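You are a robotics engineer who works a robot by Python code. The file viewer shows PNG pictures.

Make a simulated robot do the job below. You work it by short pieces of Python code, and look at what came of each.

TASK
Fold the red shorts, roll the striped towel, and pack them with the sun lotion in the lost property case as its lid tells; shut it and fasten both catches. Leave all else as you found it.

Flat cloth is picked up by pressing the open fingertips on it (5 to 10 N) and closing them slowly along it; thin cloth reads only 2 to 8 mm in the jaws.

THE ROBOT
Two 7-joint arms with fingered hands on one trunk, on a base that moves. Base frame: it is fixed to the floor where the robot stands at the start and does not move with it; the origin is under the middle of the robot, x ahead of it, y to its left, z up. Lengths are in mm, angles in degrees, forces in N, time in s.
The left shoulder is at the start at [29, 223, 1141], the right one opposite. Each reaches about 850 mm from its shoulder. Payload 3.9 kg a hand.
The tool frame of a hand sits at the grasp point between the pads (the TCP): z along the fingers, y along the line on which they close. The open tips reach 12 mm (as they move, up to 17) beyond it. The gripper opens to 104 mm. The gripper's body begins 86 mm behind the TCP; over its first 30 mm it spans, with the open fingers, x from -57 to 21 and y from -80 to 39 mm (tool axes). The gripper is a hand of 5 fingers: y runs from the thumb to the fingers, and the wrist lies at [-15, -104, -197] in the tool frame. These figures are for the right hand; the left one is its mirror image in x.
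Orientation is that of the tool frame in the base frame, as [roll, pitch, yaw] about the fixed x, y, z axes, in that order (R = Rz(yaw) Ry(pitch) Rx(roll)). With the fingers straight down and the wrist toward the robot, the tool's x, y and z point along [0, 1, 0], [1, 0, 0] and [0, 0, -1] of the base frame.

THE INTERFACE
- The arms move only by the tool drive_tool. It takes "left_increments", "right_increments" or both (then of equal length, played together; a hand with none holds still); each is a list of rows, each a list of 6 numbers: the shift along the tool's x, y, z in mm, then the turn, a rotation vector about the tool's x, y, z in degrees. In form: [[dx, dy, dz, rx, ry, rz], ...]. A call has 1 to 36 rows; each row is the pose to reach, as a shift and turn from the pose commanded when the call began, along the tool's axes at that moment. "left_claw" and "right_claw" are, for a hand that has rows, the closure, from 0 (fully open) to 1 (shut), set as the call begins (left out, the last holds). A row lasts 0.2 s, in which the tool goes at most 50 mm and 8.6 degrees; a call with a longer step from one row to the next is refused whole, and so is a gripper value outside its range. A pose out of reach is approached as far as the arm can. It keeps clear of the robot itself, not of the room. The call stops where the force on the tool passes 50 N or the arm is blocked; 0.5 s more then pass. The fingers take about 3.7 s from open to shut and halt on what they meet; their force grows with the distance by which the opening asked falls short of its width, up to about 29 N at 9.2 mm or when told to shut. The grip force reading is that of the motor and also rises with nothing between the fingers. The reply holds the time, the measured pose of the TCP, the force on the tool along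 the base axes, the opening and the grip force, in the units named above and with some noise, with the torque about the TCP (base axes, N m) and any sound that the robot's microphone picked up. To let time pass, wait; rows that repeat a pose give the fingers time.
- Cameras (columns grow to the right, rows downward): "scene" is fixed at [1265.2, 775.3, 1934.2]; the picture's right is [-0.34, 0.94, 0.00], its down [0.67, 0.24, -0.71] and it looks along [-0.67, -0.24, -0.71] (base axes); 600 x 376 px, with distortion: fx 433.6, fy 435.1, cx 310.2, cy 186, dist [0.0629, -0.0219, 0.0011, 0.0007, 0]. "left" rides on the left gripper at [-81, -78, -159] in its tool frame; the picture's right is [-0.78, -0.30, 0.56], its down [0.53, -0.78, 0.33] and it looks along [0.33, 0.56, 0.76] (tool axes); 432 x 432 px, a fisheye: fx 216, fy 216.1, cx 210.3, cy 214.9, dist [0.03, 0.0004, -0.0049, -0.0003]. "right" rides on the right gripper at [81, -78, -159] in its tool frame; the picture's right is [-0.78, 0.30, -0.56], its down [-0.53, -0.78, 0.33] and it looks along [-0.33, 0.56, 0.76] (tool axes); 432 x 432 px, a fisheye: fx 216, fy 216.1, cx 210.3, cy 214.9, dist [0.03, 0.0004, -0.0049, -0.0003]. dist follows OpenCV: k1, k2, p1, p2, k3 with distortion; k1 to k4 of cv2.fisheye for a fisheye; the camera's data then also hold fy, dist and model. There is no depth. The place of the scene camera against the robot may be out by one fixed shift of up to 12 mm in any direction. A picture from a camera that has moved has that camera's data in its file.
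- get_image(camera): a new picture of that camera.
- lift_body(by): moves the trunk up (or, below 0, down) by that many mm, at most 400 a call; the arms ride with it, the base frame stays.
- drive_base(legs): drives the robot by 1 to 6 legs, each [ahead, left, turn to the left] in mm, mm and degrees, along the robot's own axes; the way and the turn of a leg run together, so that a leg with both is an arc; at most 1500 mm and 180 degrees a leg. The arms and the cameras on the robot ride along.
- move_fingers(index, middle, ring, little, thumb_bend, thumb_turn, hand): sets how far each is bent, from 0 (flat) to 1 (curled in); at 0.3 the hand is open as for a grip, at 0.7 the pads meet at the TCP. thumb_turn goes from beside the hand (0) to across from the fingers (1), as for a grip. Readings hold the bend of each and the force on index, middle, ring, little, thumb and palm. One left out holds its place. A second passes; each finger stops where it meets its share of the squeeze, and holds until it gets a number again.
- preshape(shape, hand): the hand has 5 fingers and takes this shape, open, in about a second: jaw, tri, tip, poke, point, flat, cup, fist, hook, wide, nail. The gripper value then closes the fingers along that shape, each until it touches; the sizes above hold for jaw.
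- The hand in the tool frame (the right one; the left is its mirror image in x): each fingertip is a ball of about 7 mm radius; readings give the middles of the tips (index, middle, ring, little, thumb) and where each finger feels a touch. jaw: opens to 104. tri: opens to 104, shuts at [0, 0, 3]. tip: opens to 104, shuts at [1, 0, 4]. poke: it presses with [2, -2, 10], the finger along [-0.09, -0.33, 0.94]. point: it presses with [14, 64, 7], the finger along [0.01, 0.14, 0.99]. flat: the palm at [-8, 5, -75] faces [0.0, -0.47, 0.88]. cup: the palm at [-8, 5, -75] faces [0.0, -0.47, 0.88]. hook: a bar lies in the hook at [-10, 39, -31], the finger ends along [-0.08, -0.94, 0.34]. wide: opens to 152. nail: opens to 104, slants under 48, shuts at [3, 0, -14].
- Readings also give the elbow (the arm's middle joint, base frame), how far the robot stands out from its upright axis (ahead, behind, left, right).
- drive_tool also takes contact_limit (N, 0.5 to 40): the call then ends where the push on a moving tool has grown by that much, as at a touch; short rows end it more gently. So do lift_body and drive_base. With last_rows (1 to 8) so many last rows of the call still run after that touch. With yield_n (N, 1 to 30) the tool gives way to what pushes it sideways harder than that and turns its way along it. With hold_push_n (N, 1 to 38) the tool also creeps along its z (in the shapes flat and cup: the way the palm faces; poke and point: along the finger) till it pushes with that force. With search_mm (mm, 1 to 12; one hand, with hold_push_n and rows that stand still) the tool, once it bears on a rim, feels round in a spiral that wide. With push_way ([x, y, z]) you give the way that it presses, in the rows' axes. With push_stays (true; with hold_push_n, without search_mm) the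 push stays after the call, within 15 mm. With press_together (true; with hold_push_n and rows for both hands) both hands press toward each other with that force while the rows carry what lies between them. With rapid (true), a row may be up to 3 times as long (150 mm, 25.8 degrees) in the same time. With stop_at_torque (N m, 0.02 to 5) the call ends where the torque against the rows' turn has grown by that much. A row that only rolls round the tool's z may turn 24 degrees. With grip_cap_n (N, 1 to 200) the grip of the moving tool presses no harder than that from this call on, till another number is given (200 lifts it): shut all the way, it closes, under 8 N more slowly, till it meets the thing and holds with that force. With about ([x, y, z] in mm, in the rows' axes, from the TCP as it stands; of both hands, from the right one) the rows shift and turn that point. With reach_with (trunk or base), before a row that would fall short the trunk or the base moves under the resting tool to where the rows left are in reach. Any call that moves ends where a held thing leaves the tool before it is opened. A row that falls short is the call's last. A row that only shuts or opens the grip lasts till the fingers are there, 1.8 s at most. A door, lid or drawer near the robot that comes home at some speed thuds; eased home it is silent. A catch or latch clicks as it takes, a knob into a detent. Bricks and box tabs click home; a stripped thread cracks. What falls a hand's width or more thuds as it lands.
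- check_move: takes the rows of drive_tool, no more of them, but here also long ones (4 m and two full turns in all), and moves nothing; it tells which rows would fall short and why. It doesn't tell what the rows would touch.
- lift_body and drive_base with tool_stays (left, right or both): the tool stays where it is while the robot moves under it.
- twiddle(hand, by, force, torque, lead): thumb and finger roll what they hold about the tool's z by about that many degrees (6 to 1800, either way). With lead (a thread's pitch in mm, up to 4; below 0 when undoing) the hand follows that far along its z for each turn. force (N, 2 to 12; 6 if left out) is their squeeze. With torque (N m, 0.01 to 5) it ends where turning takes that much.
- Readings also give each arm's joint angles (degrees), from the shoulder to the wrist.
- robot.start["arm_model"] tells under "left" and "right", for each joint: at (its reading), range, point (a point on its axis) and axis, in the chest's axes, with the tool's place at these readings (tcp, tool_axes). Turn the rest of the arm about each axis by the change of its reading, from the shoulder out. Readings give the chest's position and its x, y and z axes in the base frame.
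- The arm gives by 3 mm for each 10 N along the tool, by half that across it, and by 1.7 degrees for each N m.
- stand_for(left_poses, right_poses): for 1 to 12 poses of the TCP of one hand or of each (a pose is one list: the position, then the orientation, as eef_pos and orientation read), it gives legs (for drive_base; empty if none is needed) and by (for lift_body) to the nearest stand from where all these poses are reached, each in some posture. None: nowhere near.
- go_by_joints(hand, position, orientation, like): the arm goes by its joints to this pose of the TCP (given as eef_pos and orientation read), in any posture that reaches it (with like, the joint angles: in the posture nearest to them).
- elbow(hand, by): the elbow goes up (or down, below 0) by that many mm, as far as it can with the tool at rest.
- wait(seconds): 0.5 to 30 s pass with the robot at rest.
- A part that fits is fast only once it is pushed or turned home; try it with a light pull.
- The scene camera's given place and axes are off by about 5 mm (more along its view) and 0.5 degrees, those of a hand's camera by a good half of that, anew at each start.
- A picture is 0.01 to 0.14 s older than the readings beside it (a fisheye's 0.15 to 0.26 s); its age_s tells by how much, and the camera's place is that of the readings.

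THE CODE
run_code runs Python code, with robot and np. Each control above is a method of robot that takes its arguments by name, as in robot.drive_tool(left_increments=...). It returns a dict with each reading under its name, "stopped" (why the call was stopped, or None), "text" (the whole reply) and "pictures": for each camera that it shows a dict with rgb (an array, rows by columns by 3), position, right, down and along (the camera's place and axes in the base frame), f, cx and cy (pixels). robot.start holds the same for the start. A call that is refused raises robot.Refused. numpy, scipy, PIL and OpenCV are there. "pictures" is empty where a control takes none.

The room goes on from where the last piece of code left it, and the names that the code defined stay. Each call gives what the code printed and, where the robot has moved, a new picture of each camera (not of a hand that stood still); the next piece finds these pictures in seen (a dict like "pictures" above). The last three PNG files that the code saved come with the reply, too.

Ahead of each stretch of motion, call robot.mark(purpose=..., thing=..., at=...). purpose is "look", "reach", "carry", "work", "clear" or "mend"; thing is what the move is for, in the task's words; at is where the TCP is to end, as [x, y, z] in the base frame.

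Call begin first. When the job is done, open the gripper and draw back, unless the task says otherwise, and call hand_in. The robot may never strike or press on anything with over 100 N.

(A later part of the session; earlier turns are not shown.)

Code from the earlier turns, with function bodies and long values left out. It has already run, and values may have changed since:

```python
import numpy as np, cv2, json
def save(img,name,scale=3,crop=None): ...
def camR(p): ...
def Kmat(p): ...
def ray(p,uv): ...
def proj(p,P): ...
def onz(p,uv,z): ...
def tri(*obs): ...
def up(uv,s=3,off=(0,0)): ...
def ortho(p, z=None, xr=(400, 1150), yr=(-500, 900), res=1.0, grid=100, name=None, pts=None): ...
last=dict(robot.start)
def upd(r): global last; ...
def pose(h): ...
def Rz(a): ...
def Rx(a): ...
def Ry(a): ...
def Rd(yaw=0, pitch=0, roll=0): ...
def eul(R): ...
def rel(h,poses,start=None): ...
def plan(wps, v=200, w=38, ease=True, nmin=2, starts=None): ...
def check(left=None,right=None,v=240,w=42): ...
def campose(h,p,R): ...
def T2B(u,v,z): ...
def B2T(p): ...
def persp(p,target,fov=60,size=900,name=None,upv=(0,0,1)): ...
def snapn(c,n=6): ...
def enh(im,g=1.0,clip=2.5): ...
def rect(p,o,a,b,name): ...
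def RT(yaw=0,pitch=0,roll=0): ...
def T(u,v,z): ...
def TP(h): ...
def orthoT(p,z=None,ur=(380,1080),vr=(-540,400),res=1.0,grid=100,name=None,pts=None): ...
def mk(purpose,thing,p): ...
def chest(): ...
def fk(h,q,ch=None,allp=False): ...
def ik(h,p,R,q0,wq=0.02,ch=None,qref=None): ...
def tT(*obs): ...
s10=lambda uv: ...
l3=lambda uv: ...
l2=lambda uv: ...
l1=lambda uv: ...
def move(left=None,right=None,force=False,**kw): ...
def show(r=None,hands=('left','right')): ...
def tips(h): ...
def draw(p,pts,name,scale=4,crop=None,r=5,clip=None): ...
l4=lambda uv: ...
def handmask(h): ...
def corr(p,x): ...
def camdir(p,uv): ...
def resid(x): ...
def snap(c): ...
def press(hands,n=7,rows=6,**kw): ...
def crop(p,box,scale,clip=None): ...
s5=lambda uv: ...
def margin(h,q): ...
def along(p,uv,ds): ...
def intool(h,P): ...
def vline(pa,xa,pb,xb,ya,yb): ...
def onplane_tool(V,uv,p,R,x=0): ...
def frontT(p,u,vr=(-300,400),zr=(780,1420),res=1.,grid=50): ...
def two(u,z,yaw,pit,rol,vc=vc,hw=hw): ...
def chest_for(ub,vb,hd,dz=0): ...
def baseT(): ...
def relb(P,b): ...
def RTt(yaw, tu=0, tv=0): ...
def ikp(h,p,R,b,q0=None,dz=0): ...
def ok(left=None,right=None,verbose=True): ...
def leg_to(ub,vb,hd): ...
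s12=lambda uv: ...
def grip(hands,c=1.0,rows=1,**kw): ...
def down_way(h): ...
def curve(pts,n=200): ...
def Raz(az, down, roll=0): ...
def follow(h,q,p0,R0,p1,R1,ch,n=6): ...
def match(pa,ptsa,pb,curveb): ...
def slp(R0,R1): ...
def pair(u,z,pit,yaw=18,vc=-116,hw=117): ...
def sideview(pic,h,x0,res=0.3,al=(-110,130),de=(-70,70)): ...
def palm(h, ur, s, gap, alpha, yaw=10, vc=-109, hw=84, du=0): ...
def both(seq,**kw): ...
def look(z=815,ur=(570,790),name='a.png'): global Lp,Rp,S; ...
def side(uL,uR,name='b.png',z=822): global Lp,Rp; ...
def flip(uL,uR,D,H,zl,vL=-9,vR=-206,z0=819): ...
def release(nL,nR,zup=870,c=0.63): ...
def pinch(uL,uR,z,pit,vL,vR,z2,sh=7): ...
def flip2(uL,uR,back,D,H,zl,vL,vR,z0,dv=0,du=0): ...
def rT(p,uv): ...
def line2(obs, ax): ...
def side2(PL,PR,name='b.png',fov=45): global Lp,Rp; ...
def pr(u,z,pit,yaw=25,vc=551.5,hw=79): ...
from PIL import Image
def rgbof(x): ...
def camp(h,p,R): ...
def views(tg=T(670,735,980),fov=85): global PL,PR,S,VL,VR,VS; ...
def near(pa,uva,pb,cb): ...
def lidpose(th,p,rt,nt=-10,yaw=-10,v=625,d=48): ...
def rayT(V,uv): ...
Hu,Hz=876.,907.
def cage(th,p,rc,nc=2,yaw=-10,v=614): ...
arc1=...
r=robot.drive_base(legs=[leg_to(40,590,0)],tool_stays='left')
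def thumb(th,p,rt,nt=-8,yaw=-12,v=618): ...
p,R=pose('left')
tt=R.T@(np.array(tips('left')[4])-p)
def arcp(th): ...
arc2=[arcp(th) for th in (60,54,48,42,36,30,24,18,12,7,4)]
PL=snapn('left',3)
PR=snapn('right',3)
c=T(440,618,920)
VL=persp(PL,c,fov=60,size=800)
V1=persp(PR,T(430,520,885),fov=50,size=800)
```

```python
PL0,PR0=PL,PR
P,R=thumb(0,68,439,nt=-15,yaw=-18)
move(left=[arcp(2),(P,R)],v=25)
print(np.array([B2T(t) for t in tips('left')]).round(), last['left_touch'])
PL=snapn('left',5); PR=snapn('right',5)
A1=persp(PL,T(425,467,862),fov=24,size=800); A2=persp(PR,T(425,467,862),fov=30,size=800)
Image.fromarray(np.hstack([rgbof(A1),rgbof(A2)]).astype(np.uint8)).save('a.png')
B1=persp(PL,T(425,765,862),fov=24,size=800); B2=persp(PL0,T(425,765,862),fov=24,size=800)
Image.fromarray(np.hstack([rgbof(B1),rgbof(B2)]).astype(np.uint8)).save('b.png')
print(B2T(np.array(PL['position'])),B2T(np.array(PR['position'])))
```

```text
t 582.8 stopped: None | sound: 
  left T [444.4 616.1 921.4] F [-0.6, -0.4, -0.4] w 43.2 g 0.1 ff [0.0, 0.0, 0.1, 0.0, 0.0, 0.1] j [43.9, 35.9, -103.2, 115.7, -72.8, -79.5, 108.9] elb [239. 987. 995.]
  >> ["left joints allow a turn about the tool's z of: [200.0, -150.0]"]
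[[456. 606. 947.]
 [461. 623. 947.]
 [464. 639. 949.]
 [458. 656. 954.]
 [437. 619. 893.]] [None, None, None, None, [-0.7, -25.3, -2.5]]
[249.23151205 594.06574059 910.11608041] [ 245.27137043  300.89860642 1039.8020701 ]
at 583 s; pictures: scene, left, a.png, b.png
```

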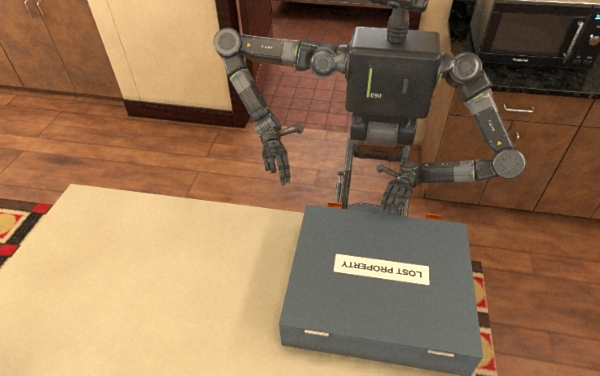

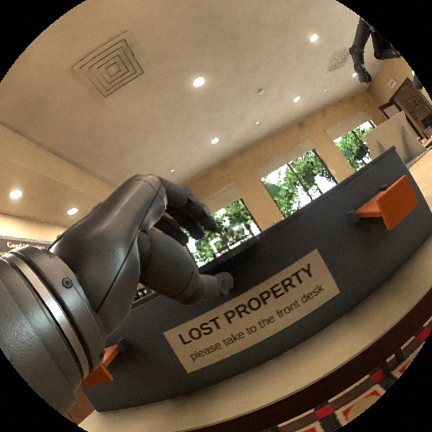

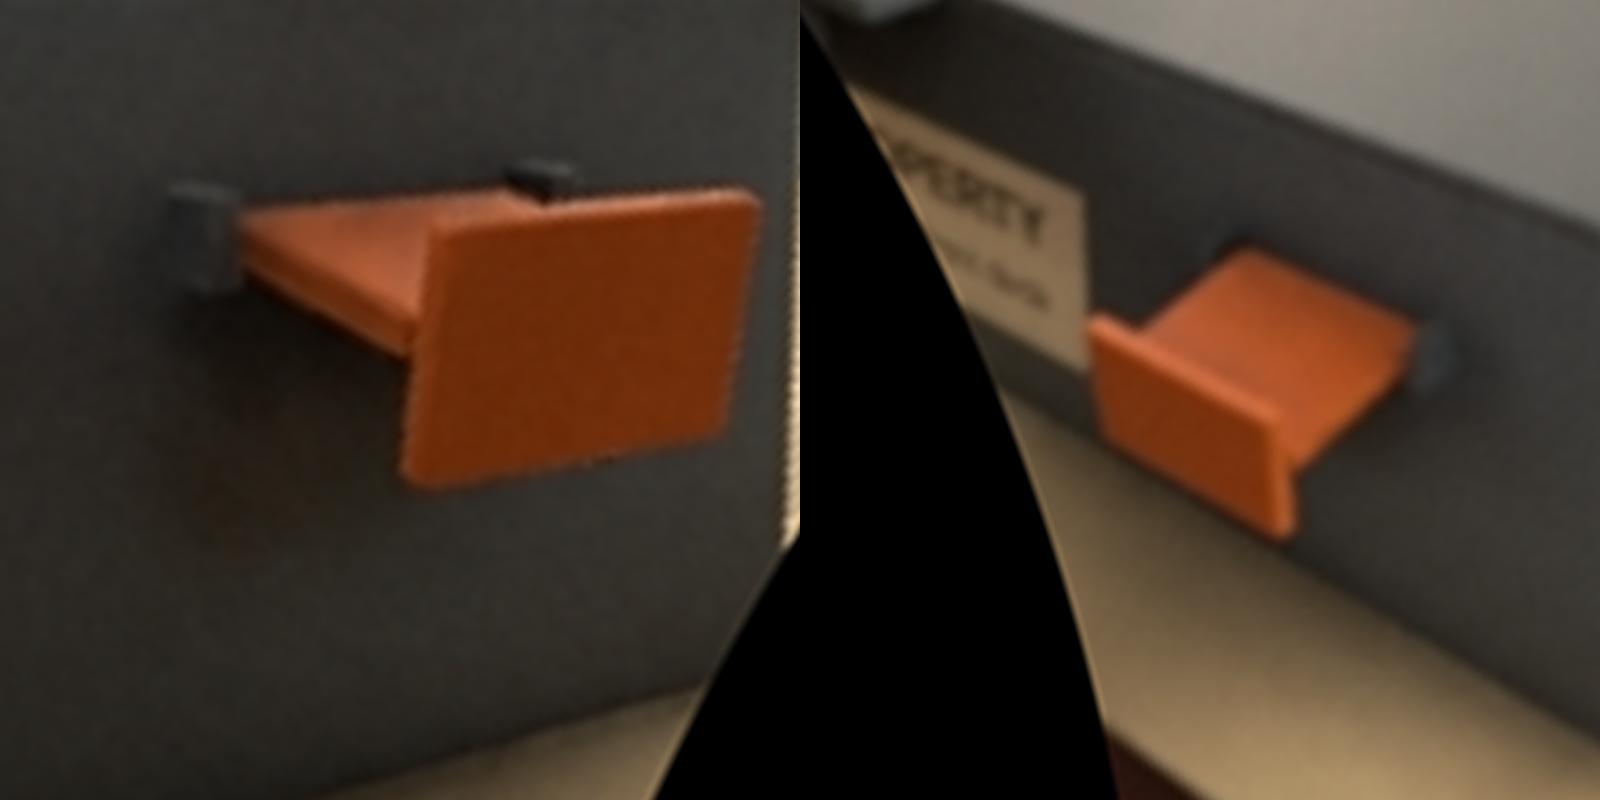

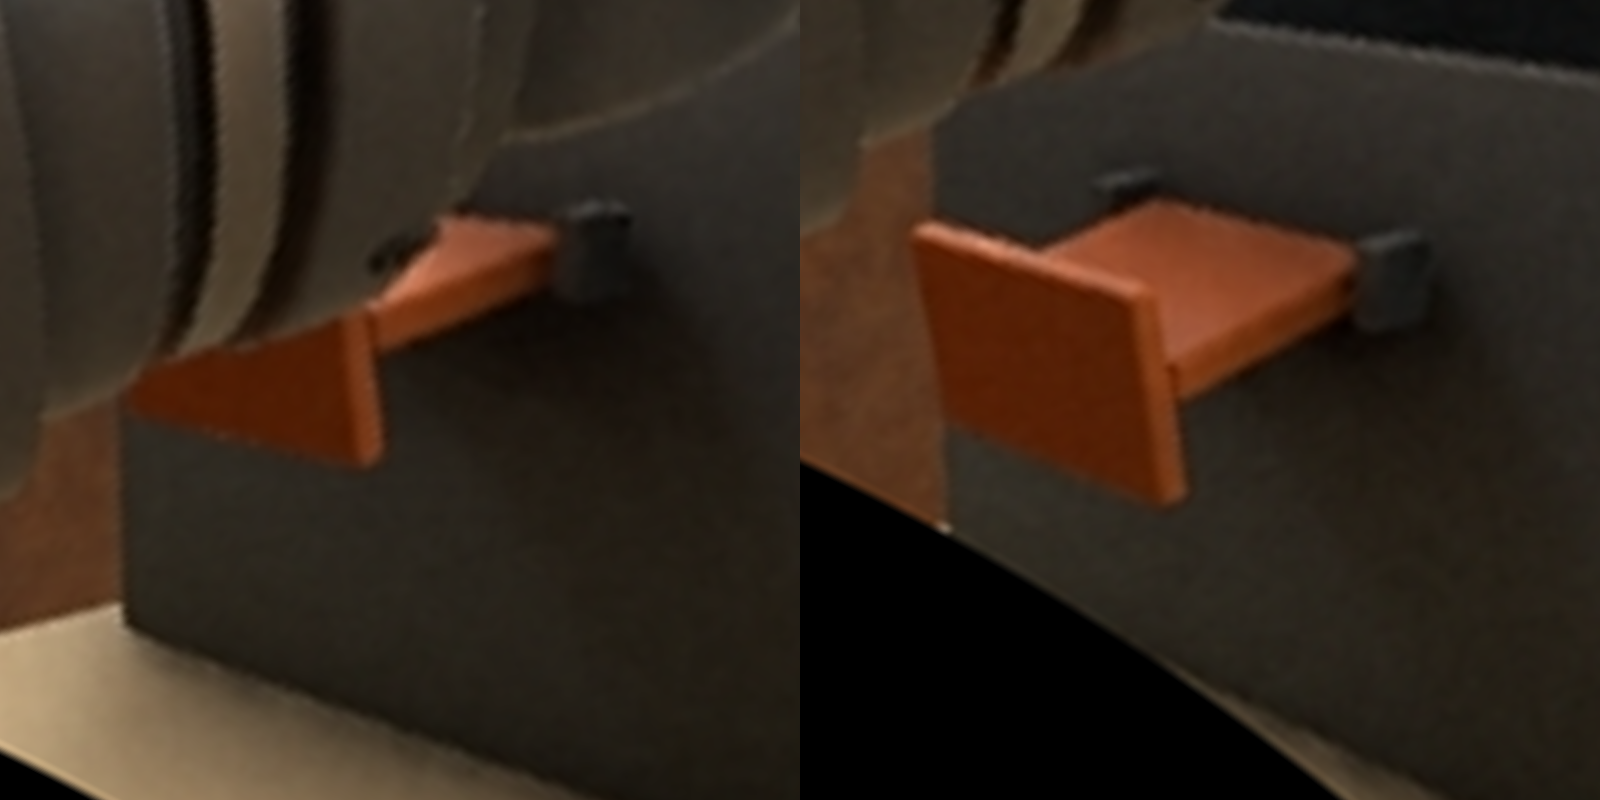

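```python
print('head outer top L',tT((A1,(440,235)),(A2,(290,322))))
print('head outer top R',tT((A1,(762,200)),(A2,(472,422))))
print('head outer bot L',tT((A1,(420,490)),(A2,(303,438))))
print('head outer bot R',tT((A1,(724,435)),(A2,(483,540))))
print('plate root top L',tT((A1,(240,217)),(A2,(443,248))))
print('plate root top R',tT((A1,(505,190)),(A2,(618,325))))
print('left catch head bot R',tT((B1,(360,468)),(B2,(362,505))),' root',tT((B1,(555,232)),(B2,(555,250))))
for V,uv,u in ((B2,(113,232),388),(B2,(338,298),388),(B2,(362,505),392),(B2,(355,200),447),(B2,(555,250),447)):
    o,d=rayT(V,uv); print(uv,(o+d*(u-o[0])/d[0]).round(1))
o,d=rayT(A2,(500,125)); print([(o+d*(u-o[0])/d[0]).round(1) for u in (449,451,453,455)])
```

```text
head outer top L (array([405. , 476.7, 885. ]), [0.8, 0.8])
head outer top R (array([403.7, 430.4, 885.7]), [0.8, 0.8])
head outer bot L (array([407.3, 477.1, 856.6]), [0.2, 0.2])
head outer bot R (array([408.1, 430.5, 856.3]), [0.5, 0.5])
plate root top L (array([447.6, 475.5, 883. ]), [1.2, 1.2])
plate root top R (array([449. , 432.3, 883. ]), [0.7, 0.7])
left catch head bot R (array([396.7, 743.3, 860.9]), [0.4, 0.4])  root (array([435.2, 746.8, 884.8]), [0.3, 0.3])
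(113, 232) [388.  778.4 889.9]
(338, 298) [388.  737.2 889.8]
(362, 505) [392.  737.8 863.9]
(355, 200) [447.  797.  881.1]
(555, 250) [447.  756.4 880.8]
[array([449. , 463.2, 915.4]), array([451. , 464.8, 914.2]), array([453. , 466.4, 913. ]), array([455. , 468. , 911.8])]
at 583 s; pictures: none, as the robot has not moved
```

```python
mk('reach','right catch',T(410,454,838))
r=robot.preshape(shape='poke',hand='right'); upd(r); show(r,('right',))
p,R=pose('right'); tp=np.array([R.T@(np.array(t)-p) for t in tips('right')]); print(tp.round(1))
PL=snapn('left',3); 
V=persp(PL,p-R@np.array([0,0,50]),fov=45,size=900); Image.fromarray(rgbof(V).astype(np.uint8)).save('a.png')
it={'right':tp[0]}
def ball(h,u,v,z,p,yaw):
    R=RT(yaw,p); return T(u,v,z)-R@it[h],R
b=baseT(); q=np.array(last['right_joint angles'])
for u,z,pt in ((375,880,64),(385,840,70),(419,838,72),(428,894,84),(443,906,86)):
    P,R_=ball('right',u,454,z,pt,8); q=ikp('right',P,R_,b,q)
    print('   tips',np.array([B2T(P+R_@t)[[0,2]] for t in tp]).round().tolist())
```

```text
t 584.4 stopped: None | sound: 
  right T [434.6 294.1 990. ] F [-0.1, -0.2, -0.1] w 0.0 g 0.0 ff [0.0, 0.0, 0.0, 0.0, 0.0, 0.0] j [18.3, 96.6, -59.3, 132.1, -73.8, -37.2, 146.2] elb [  58.   39. 1224.]
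[[  1.9   5.    5.2]
 [ -8.3  -2.9 -44.9]
 [-24.8  -7.  -51. ]
 [-39.1  -8.6 -56.9]
 [ 12.7   0.9 -39.1]]
right [368. 451. 878.] [  0.3  48.1 -69.4 120.7 -93.8 -68.4 111.4] 0.0 0.0 elb [  20. -456.  968.] wr [ 114. -185.  870.] wrT [149. 405. 870.]
   tips [[375.0, 880.0], [328.0, 895.0], [323.0, 894.0], [320.0, 895.0], [332.0, 896.0]]
right [379. 451. 837.] [   2.7   42.9  -71.7  105.9 -103.   -73.1  123. ] 0.0 0.0 elb [  29. -434.  949.] wr [ 126. -185.  806.] wrT [162. 406. 806.]
   tips [[385.0, 840.0], [337.0, 850.0], [332.0, 848.0], [328.0, 848.0], [341.0, 851.0]]
right [413. 451. 835.] [   6.5   40.7  -70.6  101.  -102.8  -71.6  126.2] 0.0 0.0 elb [  47. -424.  942.] wr [ 161. -185.  796.] wrT [197. 406. 796.]
   tips [[419.0, 838.0], [371.0, 846.0], [366.0, 844.0], [362.0, 844.0], [375.0, 848.0]]
right [423. 451. 890.] [   9.3   40.4  -70.   101.2 -110.2  -76.6  128.3] 0.0 0.0 elb [  60. -423.  943.] wr [ 184. -183.  806.] wrT [219. 408. 806.]
   tips [[428.0, 894.0], [379.0, 891.0], [375.0, 888.0], [371.0, 887.0], [382.0, 895.0]]
right [438. 451. 901.] [  11.3   39.9  -69.2  100.4 -110.3  -76.1  129.1] 0.0 0.0 elb [  69. -421.  943.] wr [ 202. -183.  811.] wrT [238. 408. 811.]
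   tips [[443.0, 906.0], [394.0, 902.0], [390.0, 898.0], [386.0, 897.0], [397.0, 905.0]]
at 584 s; pictures: scene, right, a.png
```

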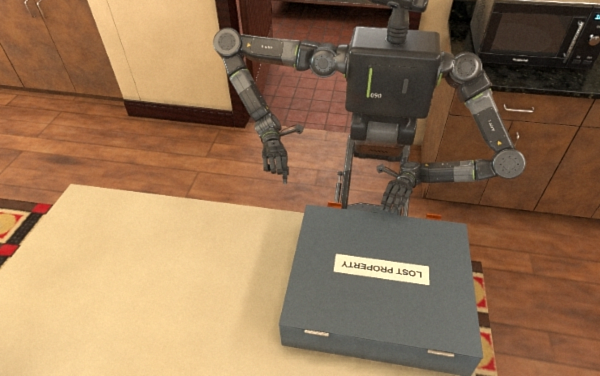

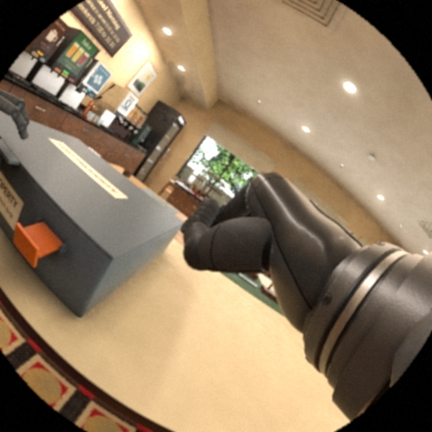

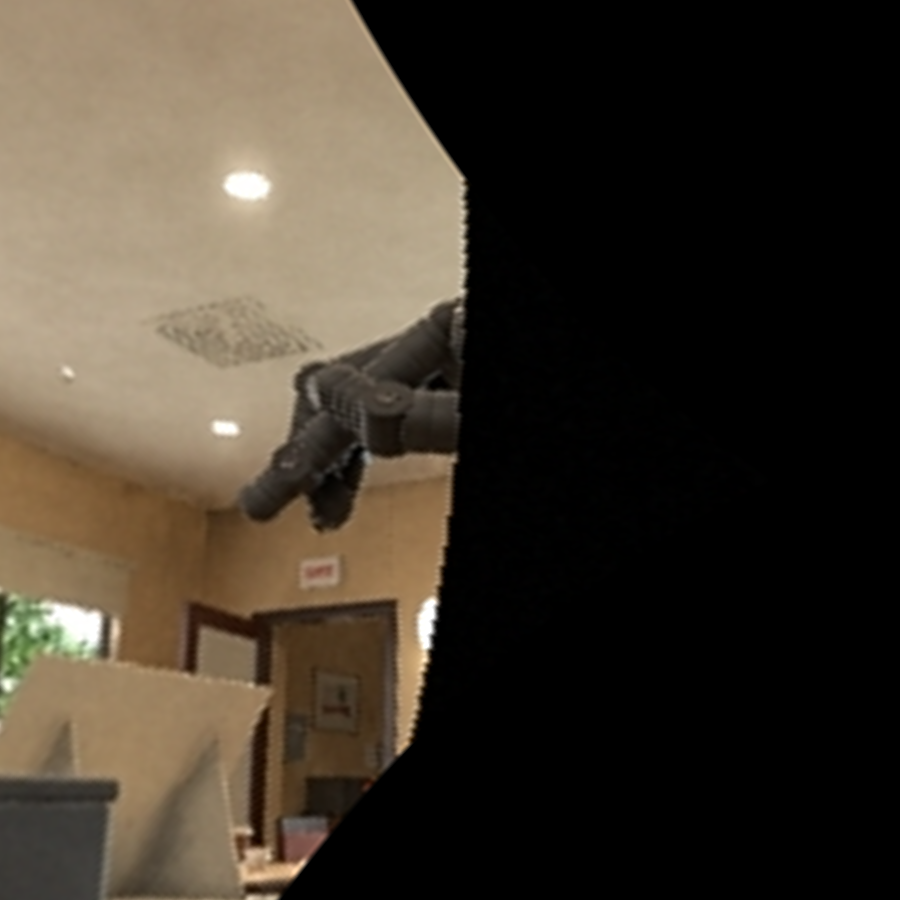

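```python
p,R=pose('left'); tl=np.array([R.T@(np.array(t)-p) for t in tips('left')])
Rl=RT(-14,57); Pl=T(436,612,873)-Rl@tl[4]; print(np.array([B2T(Pl+Rl@t) for t in tl]).round())
Rw=[ball('right',400,385,925,58,15),ball('right',382,444,860,68,9),ball('right',392,454,838,72,8),ball('right',418,454,836,73,8)]
Lw=[(Pl,Rl)]
if ok(left=Lw,right=Rw):
    mk('reach','right catch',Rw[-1][0])
    move(left=Lw,right=Rw,v=120)
    dw=pose('left')[1].T@np.array([0,0,-1.])
    r=robot.drive_tool(left_increments=[[0,0,0,0,0,0]]*5,hold_push_n=18,push_way=dw.tolist(),push_stays=True); upd(r); show(r)
    for h in ('left','right'): print(np.array([B2T(t) for t in tips(h)]).round())
    PL=snap('left'); PR=snap('right')
    A1=persp(PL,T(420,460,870),fov=36,size=800); A2=persp(PR,T(420,460,870),fov=45,size=800)
    Image.fromarray(np.hstack([rgbof(A1),rgbof(A2)]).astype(np.uint8)).save('a.png')
```

```text
[[465. 599. 922.]
 [470. 616. 922.]
 [472. 632. 925.]
 [466. 648. 931.]
 [436. 612. 873.]]
Traceback (most recent call last):
  File "code207", line 5, in <module>
    if ok(left=Lw,right=Rw):
       ~~^^^^^^^^^^^^^^^^^^
  File "code51", line 4, in ok
    pl=plan(wps,240,42,False); N=len(next(iter(pl.values())))
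  File "code5", line 36, in plan
    fp={h:PchipInterpolator(t,np.array([f[0] for f in full[h]])) for h in H}
          ~~~~~~~~~~~~~~~~~^^^^^^^^^^^^^^^^^^^^^^^^^^^^^^^^^^^^^
ValueError: The length of `y` along `axis`=0 doesn't match the length of `x`
at 584 s; pictures: none, as the robot has not moved
```

```python
p0,R0=pose('left')
Lw=[(p0+(Pl-p0)*s+T(-3*np.sin(np.pi*s),0,0),RT(-18+4*s,68-11*s)) for s in (0.45,0.8,0.93,1.0)]
if ok(left=Lw,right=Rw):
    mk('reach','right catch',Rw[-1][0])
    move(left=Lw,right=Rw,v=120)
    dw=pose('left')[1].T@np.array([0,0,-1.])
    r=robot.drive_tool(left_increments=[[0,0,0,0,0,0]]*5,hold_push_n=18,push_way=dw.tolist(),push_stays=True); upd(r); show(r)
    for h in ('left','right'): print(np.array([B2T(t) for t in tips(h)]).round())
    PL=snap('left'); PR=snap('right')
    A1=persp(PL,T(420,460,870),fov=36,size=800); A2=persp(PR,T(420,460,870),fov=45,size=800)
    Image.fromarray(np.hstack([rgbof(A1),rgbof(A2)]).astype(np.uint8)).save('a.png')
```

```text
6 rows: every row is in reach
t 588.2 stopped: None | sound: 
  left T [449.1 608.7 899.3] F [-0.6, -0.3, 1.0] w 43.5 g 0.1 ff [0.6, 0.8, 0.1, 0.1, 0.1, 0.1] j [43.7, 32.9, -100.9, 117.1, -59.8, -80.4, 101.4] elb [245. 973. 988.]
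  right T [412.5 451.4 832.1] F [0.1, 0.1, 0.3] w 0.0 g 0.1 ff [0.0, 0.1, 0.1, 0.0, 0.0, 0.1] j [8.3, 40.7, -73.2, 99.7, -103.0, -73.9, 127.0] elb [ 91. 167. 943.]
  >> ["left joints allow a turn about the tool's z of: [200.0, -130.0]", "right joints allow a turn about the tool's z of: [140.0, -90.0]"]
t 589.8 stopped: None | sound: 
  left T [448.2 608.4 895. ] F [-3.3, 1.1, 18.9] w 45.9 g 0.1 ff [8.7, 8.5, 1.6, 0.0, 0.0, 0.0] j [42.7, 32.5, -101.0, 115.2, -62.4, -80.3, 103.2] elb [242. 971. 984.]
  right T [411.6 451.7 832.4] F [-0.1, 0.2, 0.0] w 0.0 g 0.1 ff [0.1, 0.0, 0.0, 0.0, 0.0, 0.0] j [8.4, 40.6, -73.2, 99.5, -102.9, -73.9, 127.0] elb [ 91. 167. 943.]
  >> ["left joints allow a turn about the tool's z of: [200.0, -130.0]"]
[[466. 597. 920.]
 [471. 615. 920.]
 [470. 631. 921.]
 [464. 648. 927.]
 [435. 612. 868.]]
[[415. 455. 832.]
 [367. 437. 842.]
 [361. 419. 842.]
 [356. 406. 843.]
 [371. 452. 841.]]
at 590 s; pictures: scene, right, left, a.png
```

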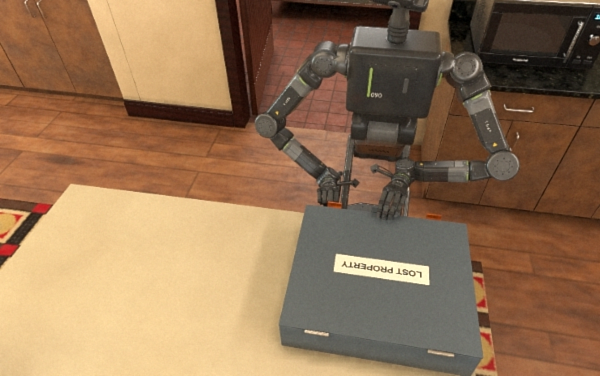

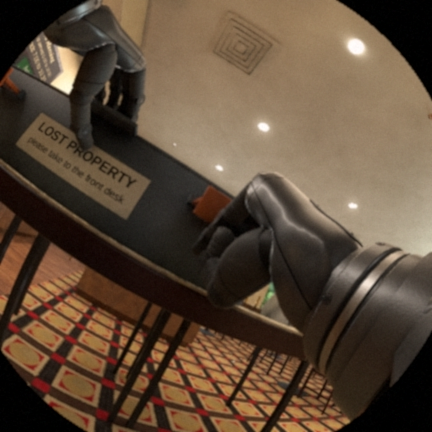

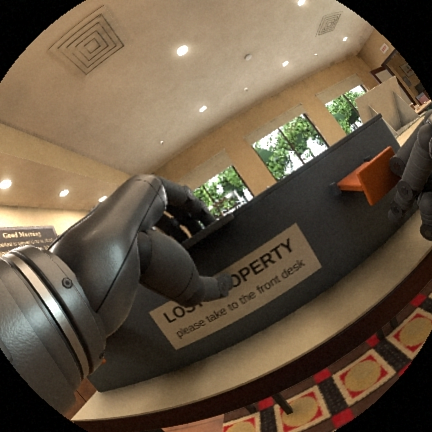

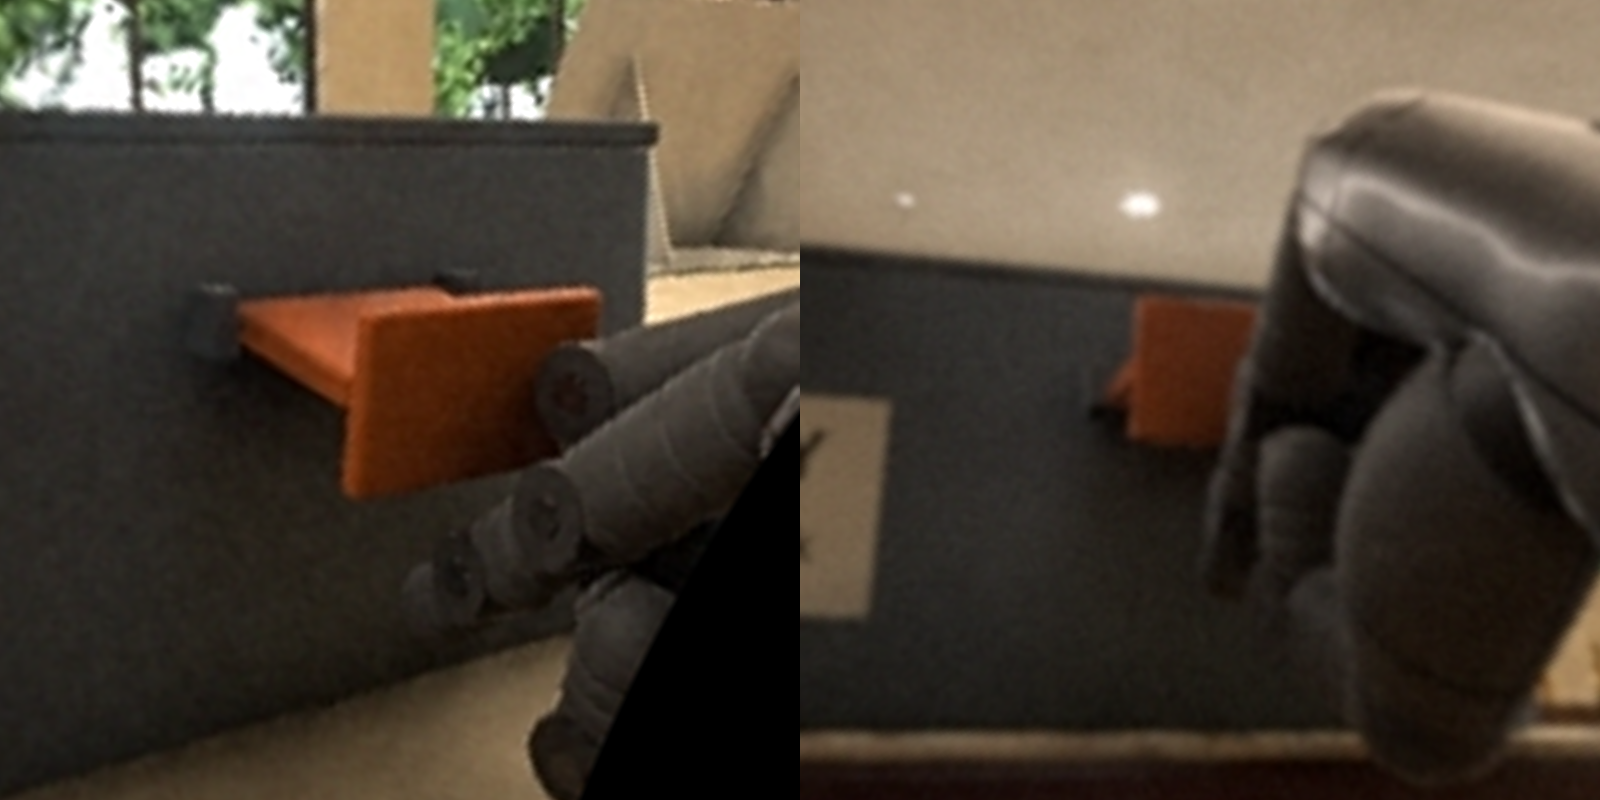

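```python
p,R=pose('right'); it['right']=R.T@(np.array(tips('right')[0])-p); print(it['right'])
cp=[(423,860,78),(426.5,880,82),(428.5,893,85),(432.5,902,87),(438,905,88),(442,905,88)]
Rw=[ball('right',u,454,z,pt,7) for u,z,pt in cp]
mk('work','right catch',Rw[-1][0])
move(right=Rw,v=40,contact_limit=20)
show(None,('left',)); print(last['text'][-400:])
for h in ('left','right'): print(np.array([B2T(t) for t in tips(h)]).round()[:2])
PL=snap('left'); PR=snap('right')
A1=persp(PL,T(435,460,900),fov=30,size=800); A2=persp(PR,T(435,460,900),fov=40,size=800)
Image.fromarray(np.hstack([rgbof(A1),rgbof(A2)]).astype(np.uint8)).save('a.png')
```

```text
[2.6 0.8 3.4]
t 593.8 stopped: None | sound: 
  right T [433.  449.8 904.9] F [-14.0, -5.4, 1.5] w 0.0 g 0.0 ff [14.8, 0.0, 0.0, 0.1, 0.0, 0.1] j [12.4, 39.4, -70.9, 99.6, -110.6, -79.1, 128.6] elb [111. 172. 943.]
  >> ["right joints allow a turn about the tool's z of: [100.0, -90.0]", 'heard: click']
t 593.8 stopped: None | sound: 
  left T [449.7 608.1 897.6] F [2.3, 0.8, 18.0] w 43.8 g 0.0 ff [7.6, 11.1, 0.1, 0.0, 0.0, 0.0] j [43.0, 32.6, -100.6, 115.2, -61.9, -80.0, 103.0] elb [243. 972. 985.]
  >> ["right joints allow a turn about the tool's z of: [100.0, -90.0]", 'heard: click']
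.9, 99.6, -110.6, -79.1, 128.6]
right_elbow: [79.0, 189.0, 943.0]
right joints allow a turn about the tool's z of: [100.0, -90.0]
trunk travel left (down, up): [-316.0, 75.0]
robot x, y, heading: [-67.7, 587.8, 10.0]
stands out: [440.0, 360.0, 450.0, 490.0]
chest position: [-92.8, 580.8, 1201.7]
chest axes: [[0.985, 0.1719, -0.018], [-0.1719, 0.9851, 0.0006], [0.0179, 0.0025, 0.9998]]
heard: click
[[466. 597. 921.]
 [471. 614. 920.]]
[[435. 453. 902.]
 [387. 436. 903.]]
at 594 s; pictures: scene, right, a.png
```

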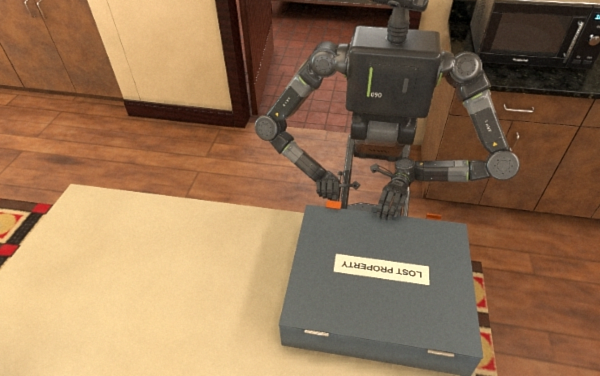

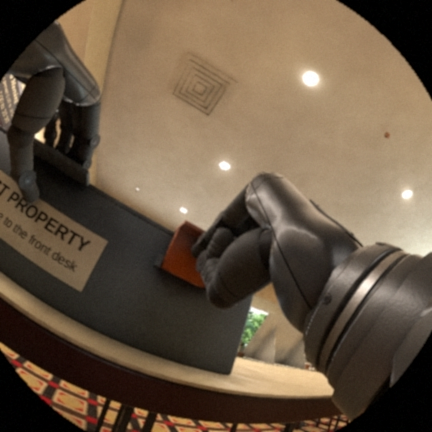

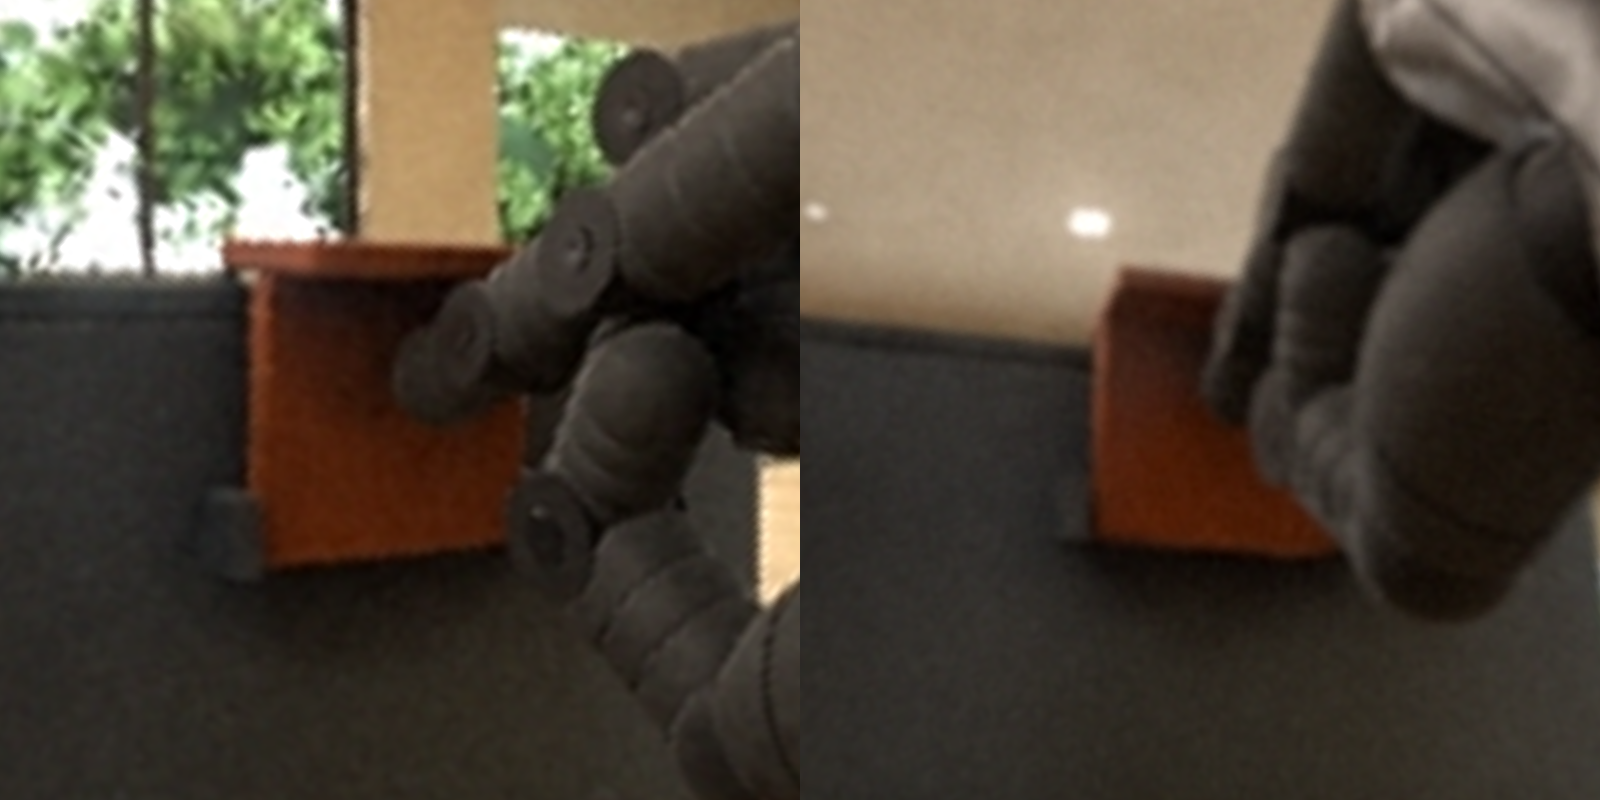

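```python
mk('reach','left catch',T(412,780,834))
pl,Rl=pose('left')
Lw=[(T(440,609,910),RT(-14,58)),(T(398,625,912),RT(-14,60)),(T(378,690,895),RT(-12,64)),(T(372,745,872),RT(-10,67))]
Rw=[ball('right',412,454,898,85,7),ball('right',410,470,935,70,10),ball('right',455,525,948,47,14),ball('right',485,560,925,35,15)]
it['left']=it['right']*np.array([-1,1,1])
if ok(left=Lw,right=Rw):
    move(left=Lw,right=Rw,v=130)
    r=robot.preshape(shape='poke',hand='left'); upd(r)
    dw=pose('right')[1].T@np.array([0,0,-1.])
    r=robot.drive_tool(right_increments=[[0,0,0,0,0,0]]*4,hold_push_n=18,push_way=dw.tolist(),push_stays=True); upd(r); show(r)
    for h in ('left','right'): print(np.array([B2T(t) for t in tips(h)]).round()[:2])
    PL=snapn('left',3); S=snapn('scene',4)
    B3=persp(PL,T(420,778,870),fov=40,size=800); VS=persp(S,T(440,618,900),fov=24,size=800)
    Image.fromarray(np.hstack([rgbof(B3),rgbof(VS)]).astype(np.uint8)).save('a.png')
```

```text
7 rows: every row is in reach
t 597.5 stopped: None | sound: 
  left T [371.3 744.7 865.9] F [-0.4, -0.3, -0.7] w 42.9 g 0.1 ff [0.0, 0.1, 0.0, 0.1, 0.0, 0.0] j [33.8, 51.4, -110.1, 117.6, -85.1, -90.4, 118.2] elb [ 167. 1056. 1013.]
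  right T [491.  557.1 925.5] F [0.1, -0.4, 0.4] w 0.0 g 0.0 ff [0.1, 0.0, 0.1, 0.1, 0.0, 0.0] j [31.9, 31.0, -63.6, 124.6, -19.5, -67.7, 63.2] elb [209. 212. 957.]
  >> ["left joints allow a turn about the tool's z of: [250.0, -170.0]", "right joints allow a turn about the tool's z of: [80.0, -100.0]"]
t 600.1 stopped: None | sound: 
  left T [369.6 744.9 865.8] F [-0.4, -0.4, -1.0] w 0.0 g 0.1 ff [0.0, 0.0, 0.1, 0.1, 0.1, 0.1] j [33.7, 51.4, -110.1, 117.4, -85.1, -90.4, 118.3] elb [ 167. 1056. 1013.]
  right T [489.7 557.9 921.8] F [-2.1, -1.5, 16.0] w 0.0 g 0.0 ff [15.8, 0.0, 0.0, 0.0, 0.1, 0.0] j [30.8, 31.0, -63.6, 123.9, -21.5, -66.0, 64.1] elb [204. 212. 954.]
  >> ["right joints allow a turn about the tool's z of: [80.0, -100.0]"]
[[371. 743. 864.]
 [328. 761. 881.]]
[[494. 561. 920.]
 [462. 542. 957.]]
at 600 s; pictures: scene, right, left, a.png
```

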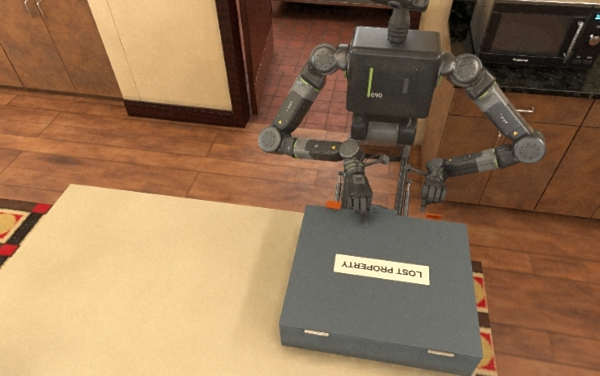

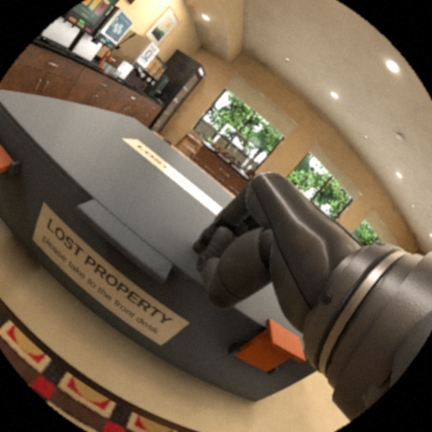

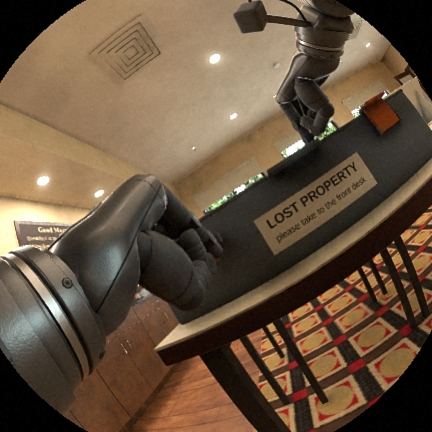

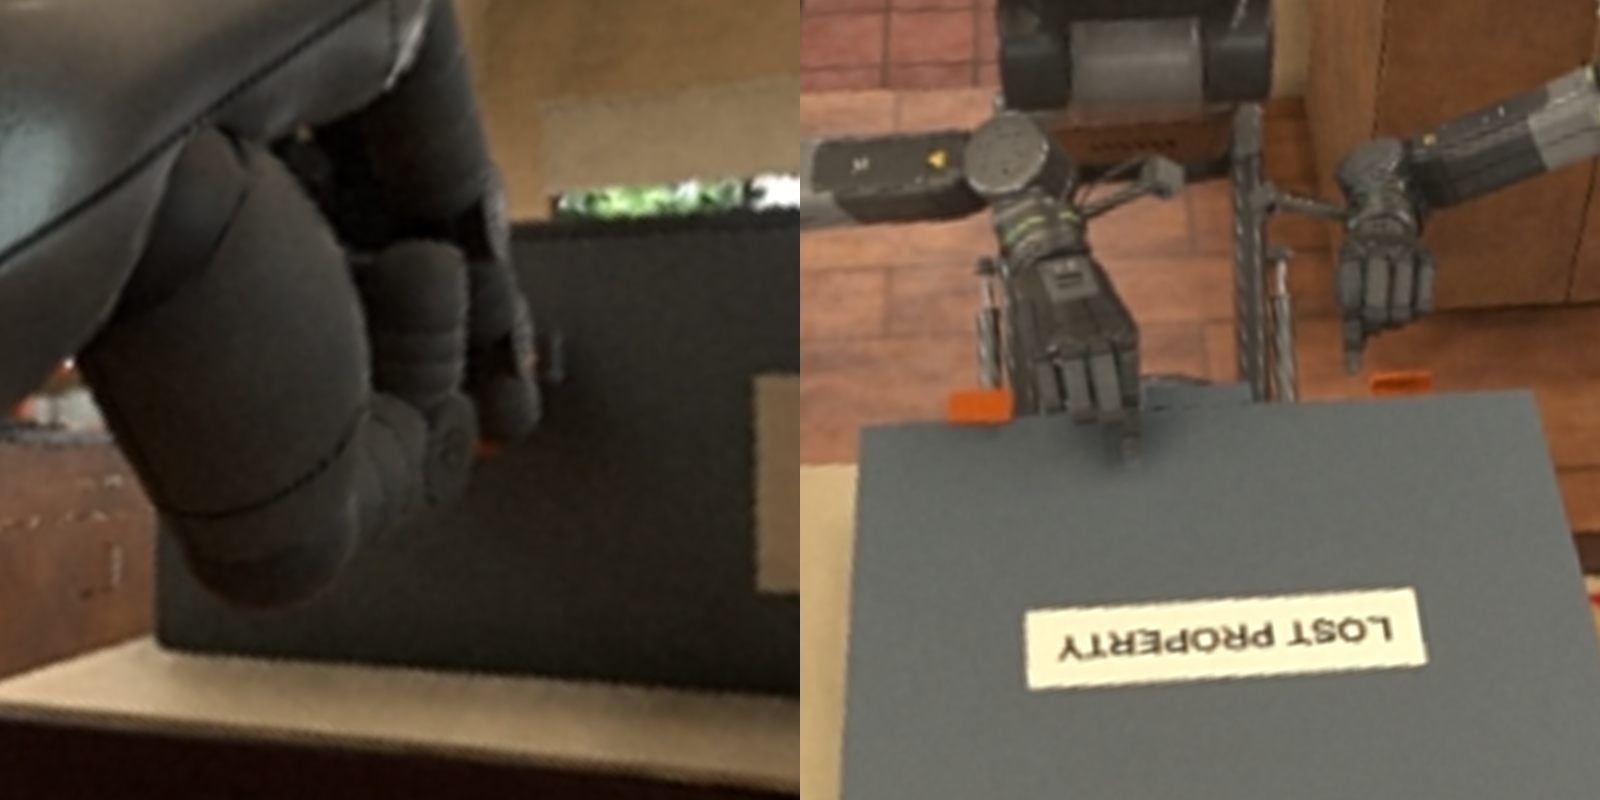

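```python
o,d=rayT(B3,(552,358)); print((o+d*(447-o[0])/d[0]).round(1))
p,R=pose('left'); it['left']=R.T@(np.array(tips('left')[0])-p); print(it['left'])
vc=778
app=[ball('left',386,772,838,71,-8),ball('left',415,vc,833,73,-8)]
Lw=[ball('left',u,vc,z,pt,-7) for u,z,pt in cp]
if ok(left=app+Lw):
    mk('reach','left catch',app[-1][0]); move(left=app,v=90,quiet=True)
    mk('work','left catch',Lw[-1][0]); move(left=Lw,v=40,contact_limit=22)
    show(None,('right',)); print(last['text'][-120:])
    for h in ('left','right'): print(np.array([B2T(t) for t in tips(h)]).round()[:1])
    PL=snap('left'); PR=snap('right')
    A1=persp(PR,T(435,778,900),fov=30,size=800); A2=persp(PL,T(435,778,900),fov=40,size=800)
    Image.fromarray(np.hstack([rgbof(A1),rgbof(A2)]).astype(np.uint8)).save('a.png')
```

```text
[447.  747.4 880.8]
[-1.6 -0.4  2.4]
4 rows: every row is in reach
t 606.0 stopped: None | sound: 
  left T [433.1 780.4 902.7] F [-18.6, -3.0, -6.8] w 0.0 g 0.1 ff [18.7, 0.0, 0.0, 0.1, 0.0, 0.0] j [37.9, 47.8, -105.8, 100.4, -94.7, -99.2, 130.7] elb [ 190. 1041. 1010.]
  >> ["left joints allow a turn about the tool's z of: [110.0, -70.0]"]
t 606.0 stopped: None | sound: 
  right T [490.5 557.9 922.2] F [3.5, -1.0, 16.8] w 0.0 g 0.0 ff [16.9, 0.0, 0.0, 0.1, 0.0, 0.1] j [30.9, 31.0, -63.5, 123.5, -21.6, -65.8, 64.2] elb [205. 213. 954.]
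  >> ["left joints allow a turn about the tool's z of: [110.0, -70.0]"]
tion: [-93.2, 582.5, 1201.7]
chest axes: [[0.9849, 0.1724, -0.0181], [-0.1725, 0.985, -0.0009], [0.0177, 0.004, 0.9998]]
[[433. 777. 895.]]
[[493. 561. 921.]]
at 606 s; pictures: scene, left, a.png
```

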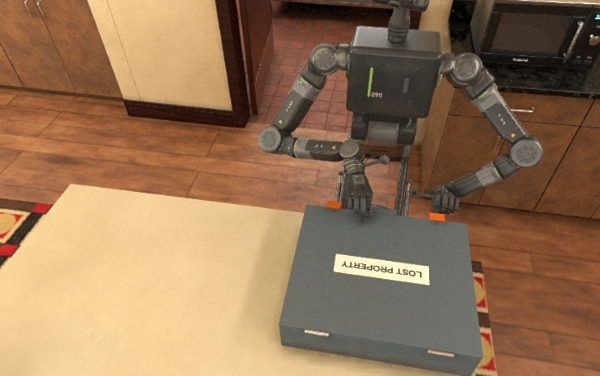

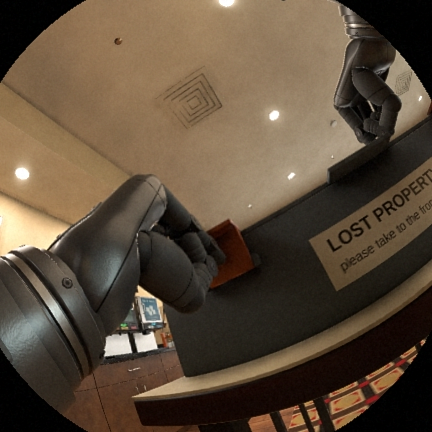

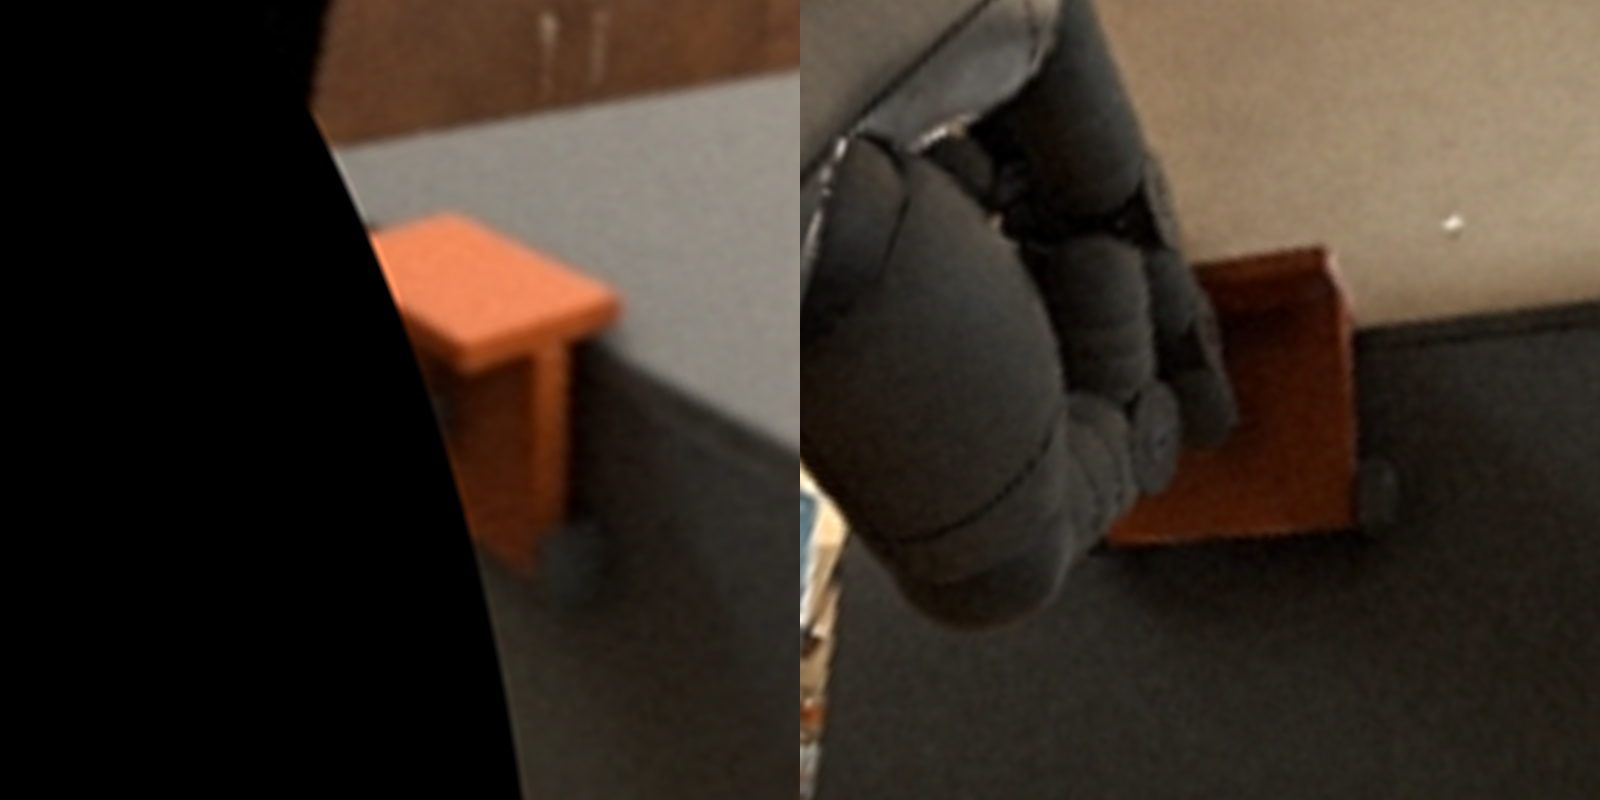

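```python
S=snapn('scene',12); PR=snapn('right',6); PL=snapn('left',6)
a=orthoT(S,z=920,ur=(400,500),vr=(400,840),res=0.3,grid=20); b=orthoT(PR,z=920,ur=(400,500),vr=(400,840),res=0.3,grid=20)
Image.fromarray(np.vstack([a,b]).astype(np.uint8)).save('a.png')
print(last['left_touch'],last['left_moment'],B2T(np.array(PR['position'])))
C1=persp(PR,T(445,756,900),fov=20,size=800); C2=persp(PR,T(445,477,900),fov=28,size=800)
Image.fromarray(np.hstack([rgbof(C1),rgbof(C2)]).astype(np.uint8)).save('b.png')
```

```text
[[-6.7, -6.1, 7.9], None, None, None, None] [-0.03, 0.02, -0.07] [ 316.63871966  591.12018701 1006.08189004]
at 606 s; pictures: a.png, b.png
```

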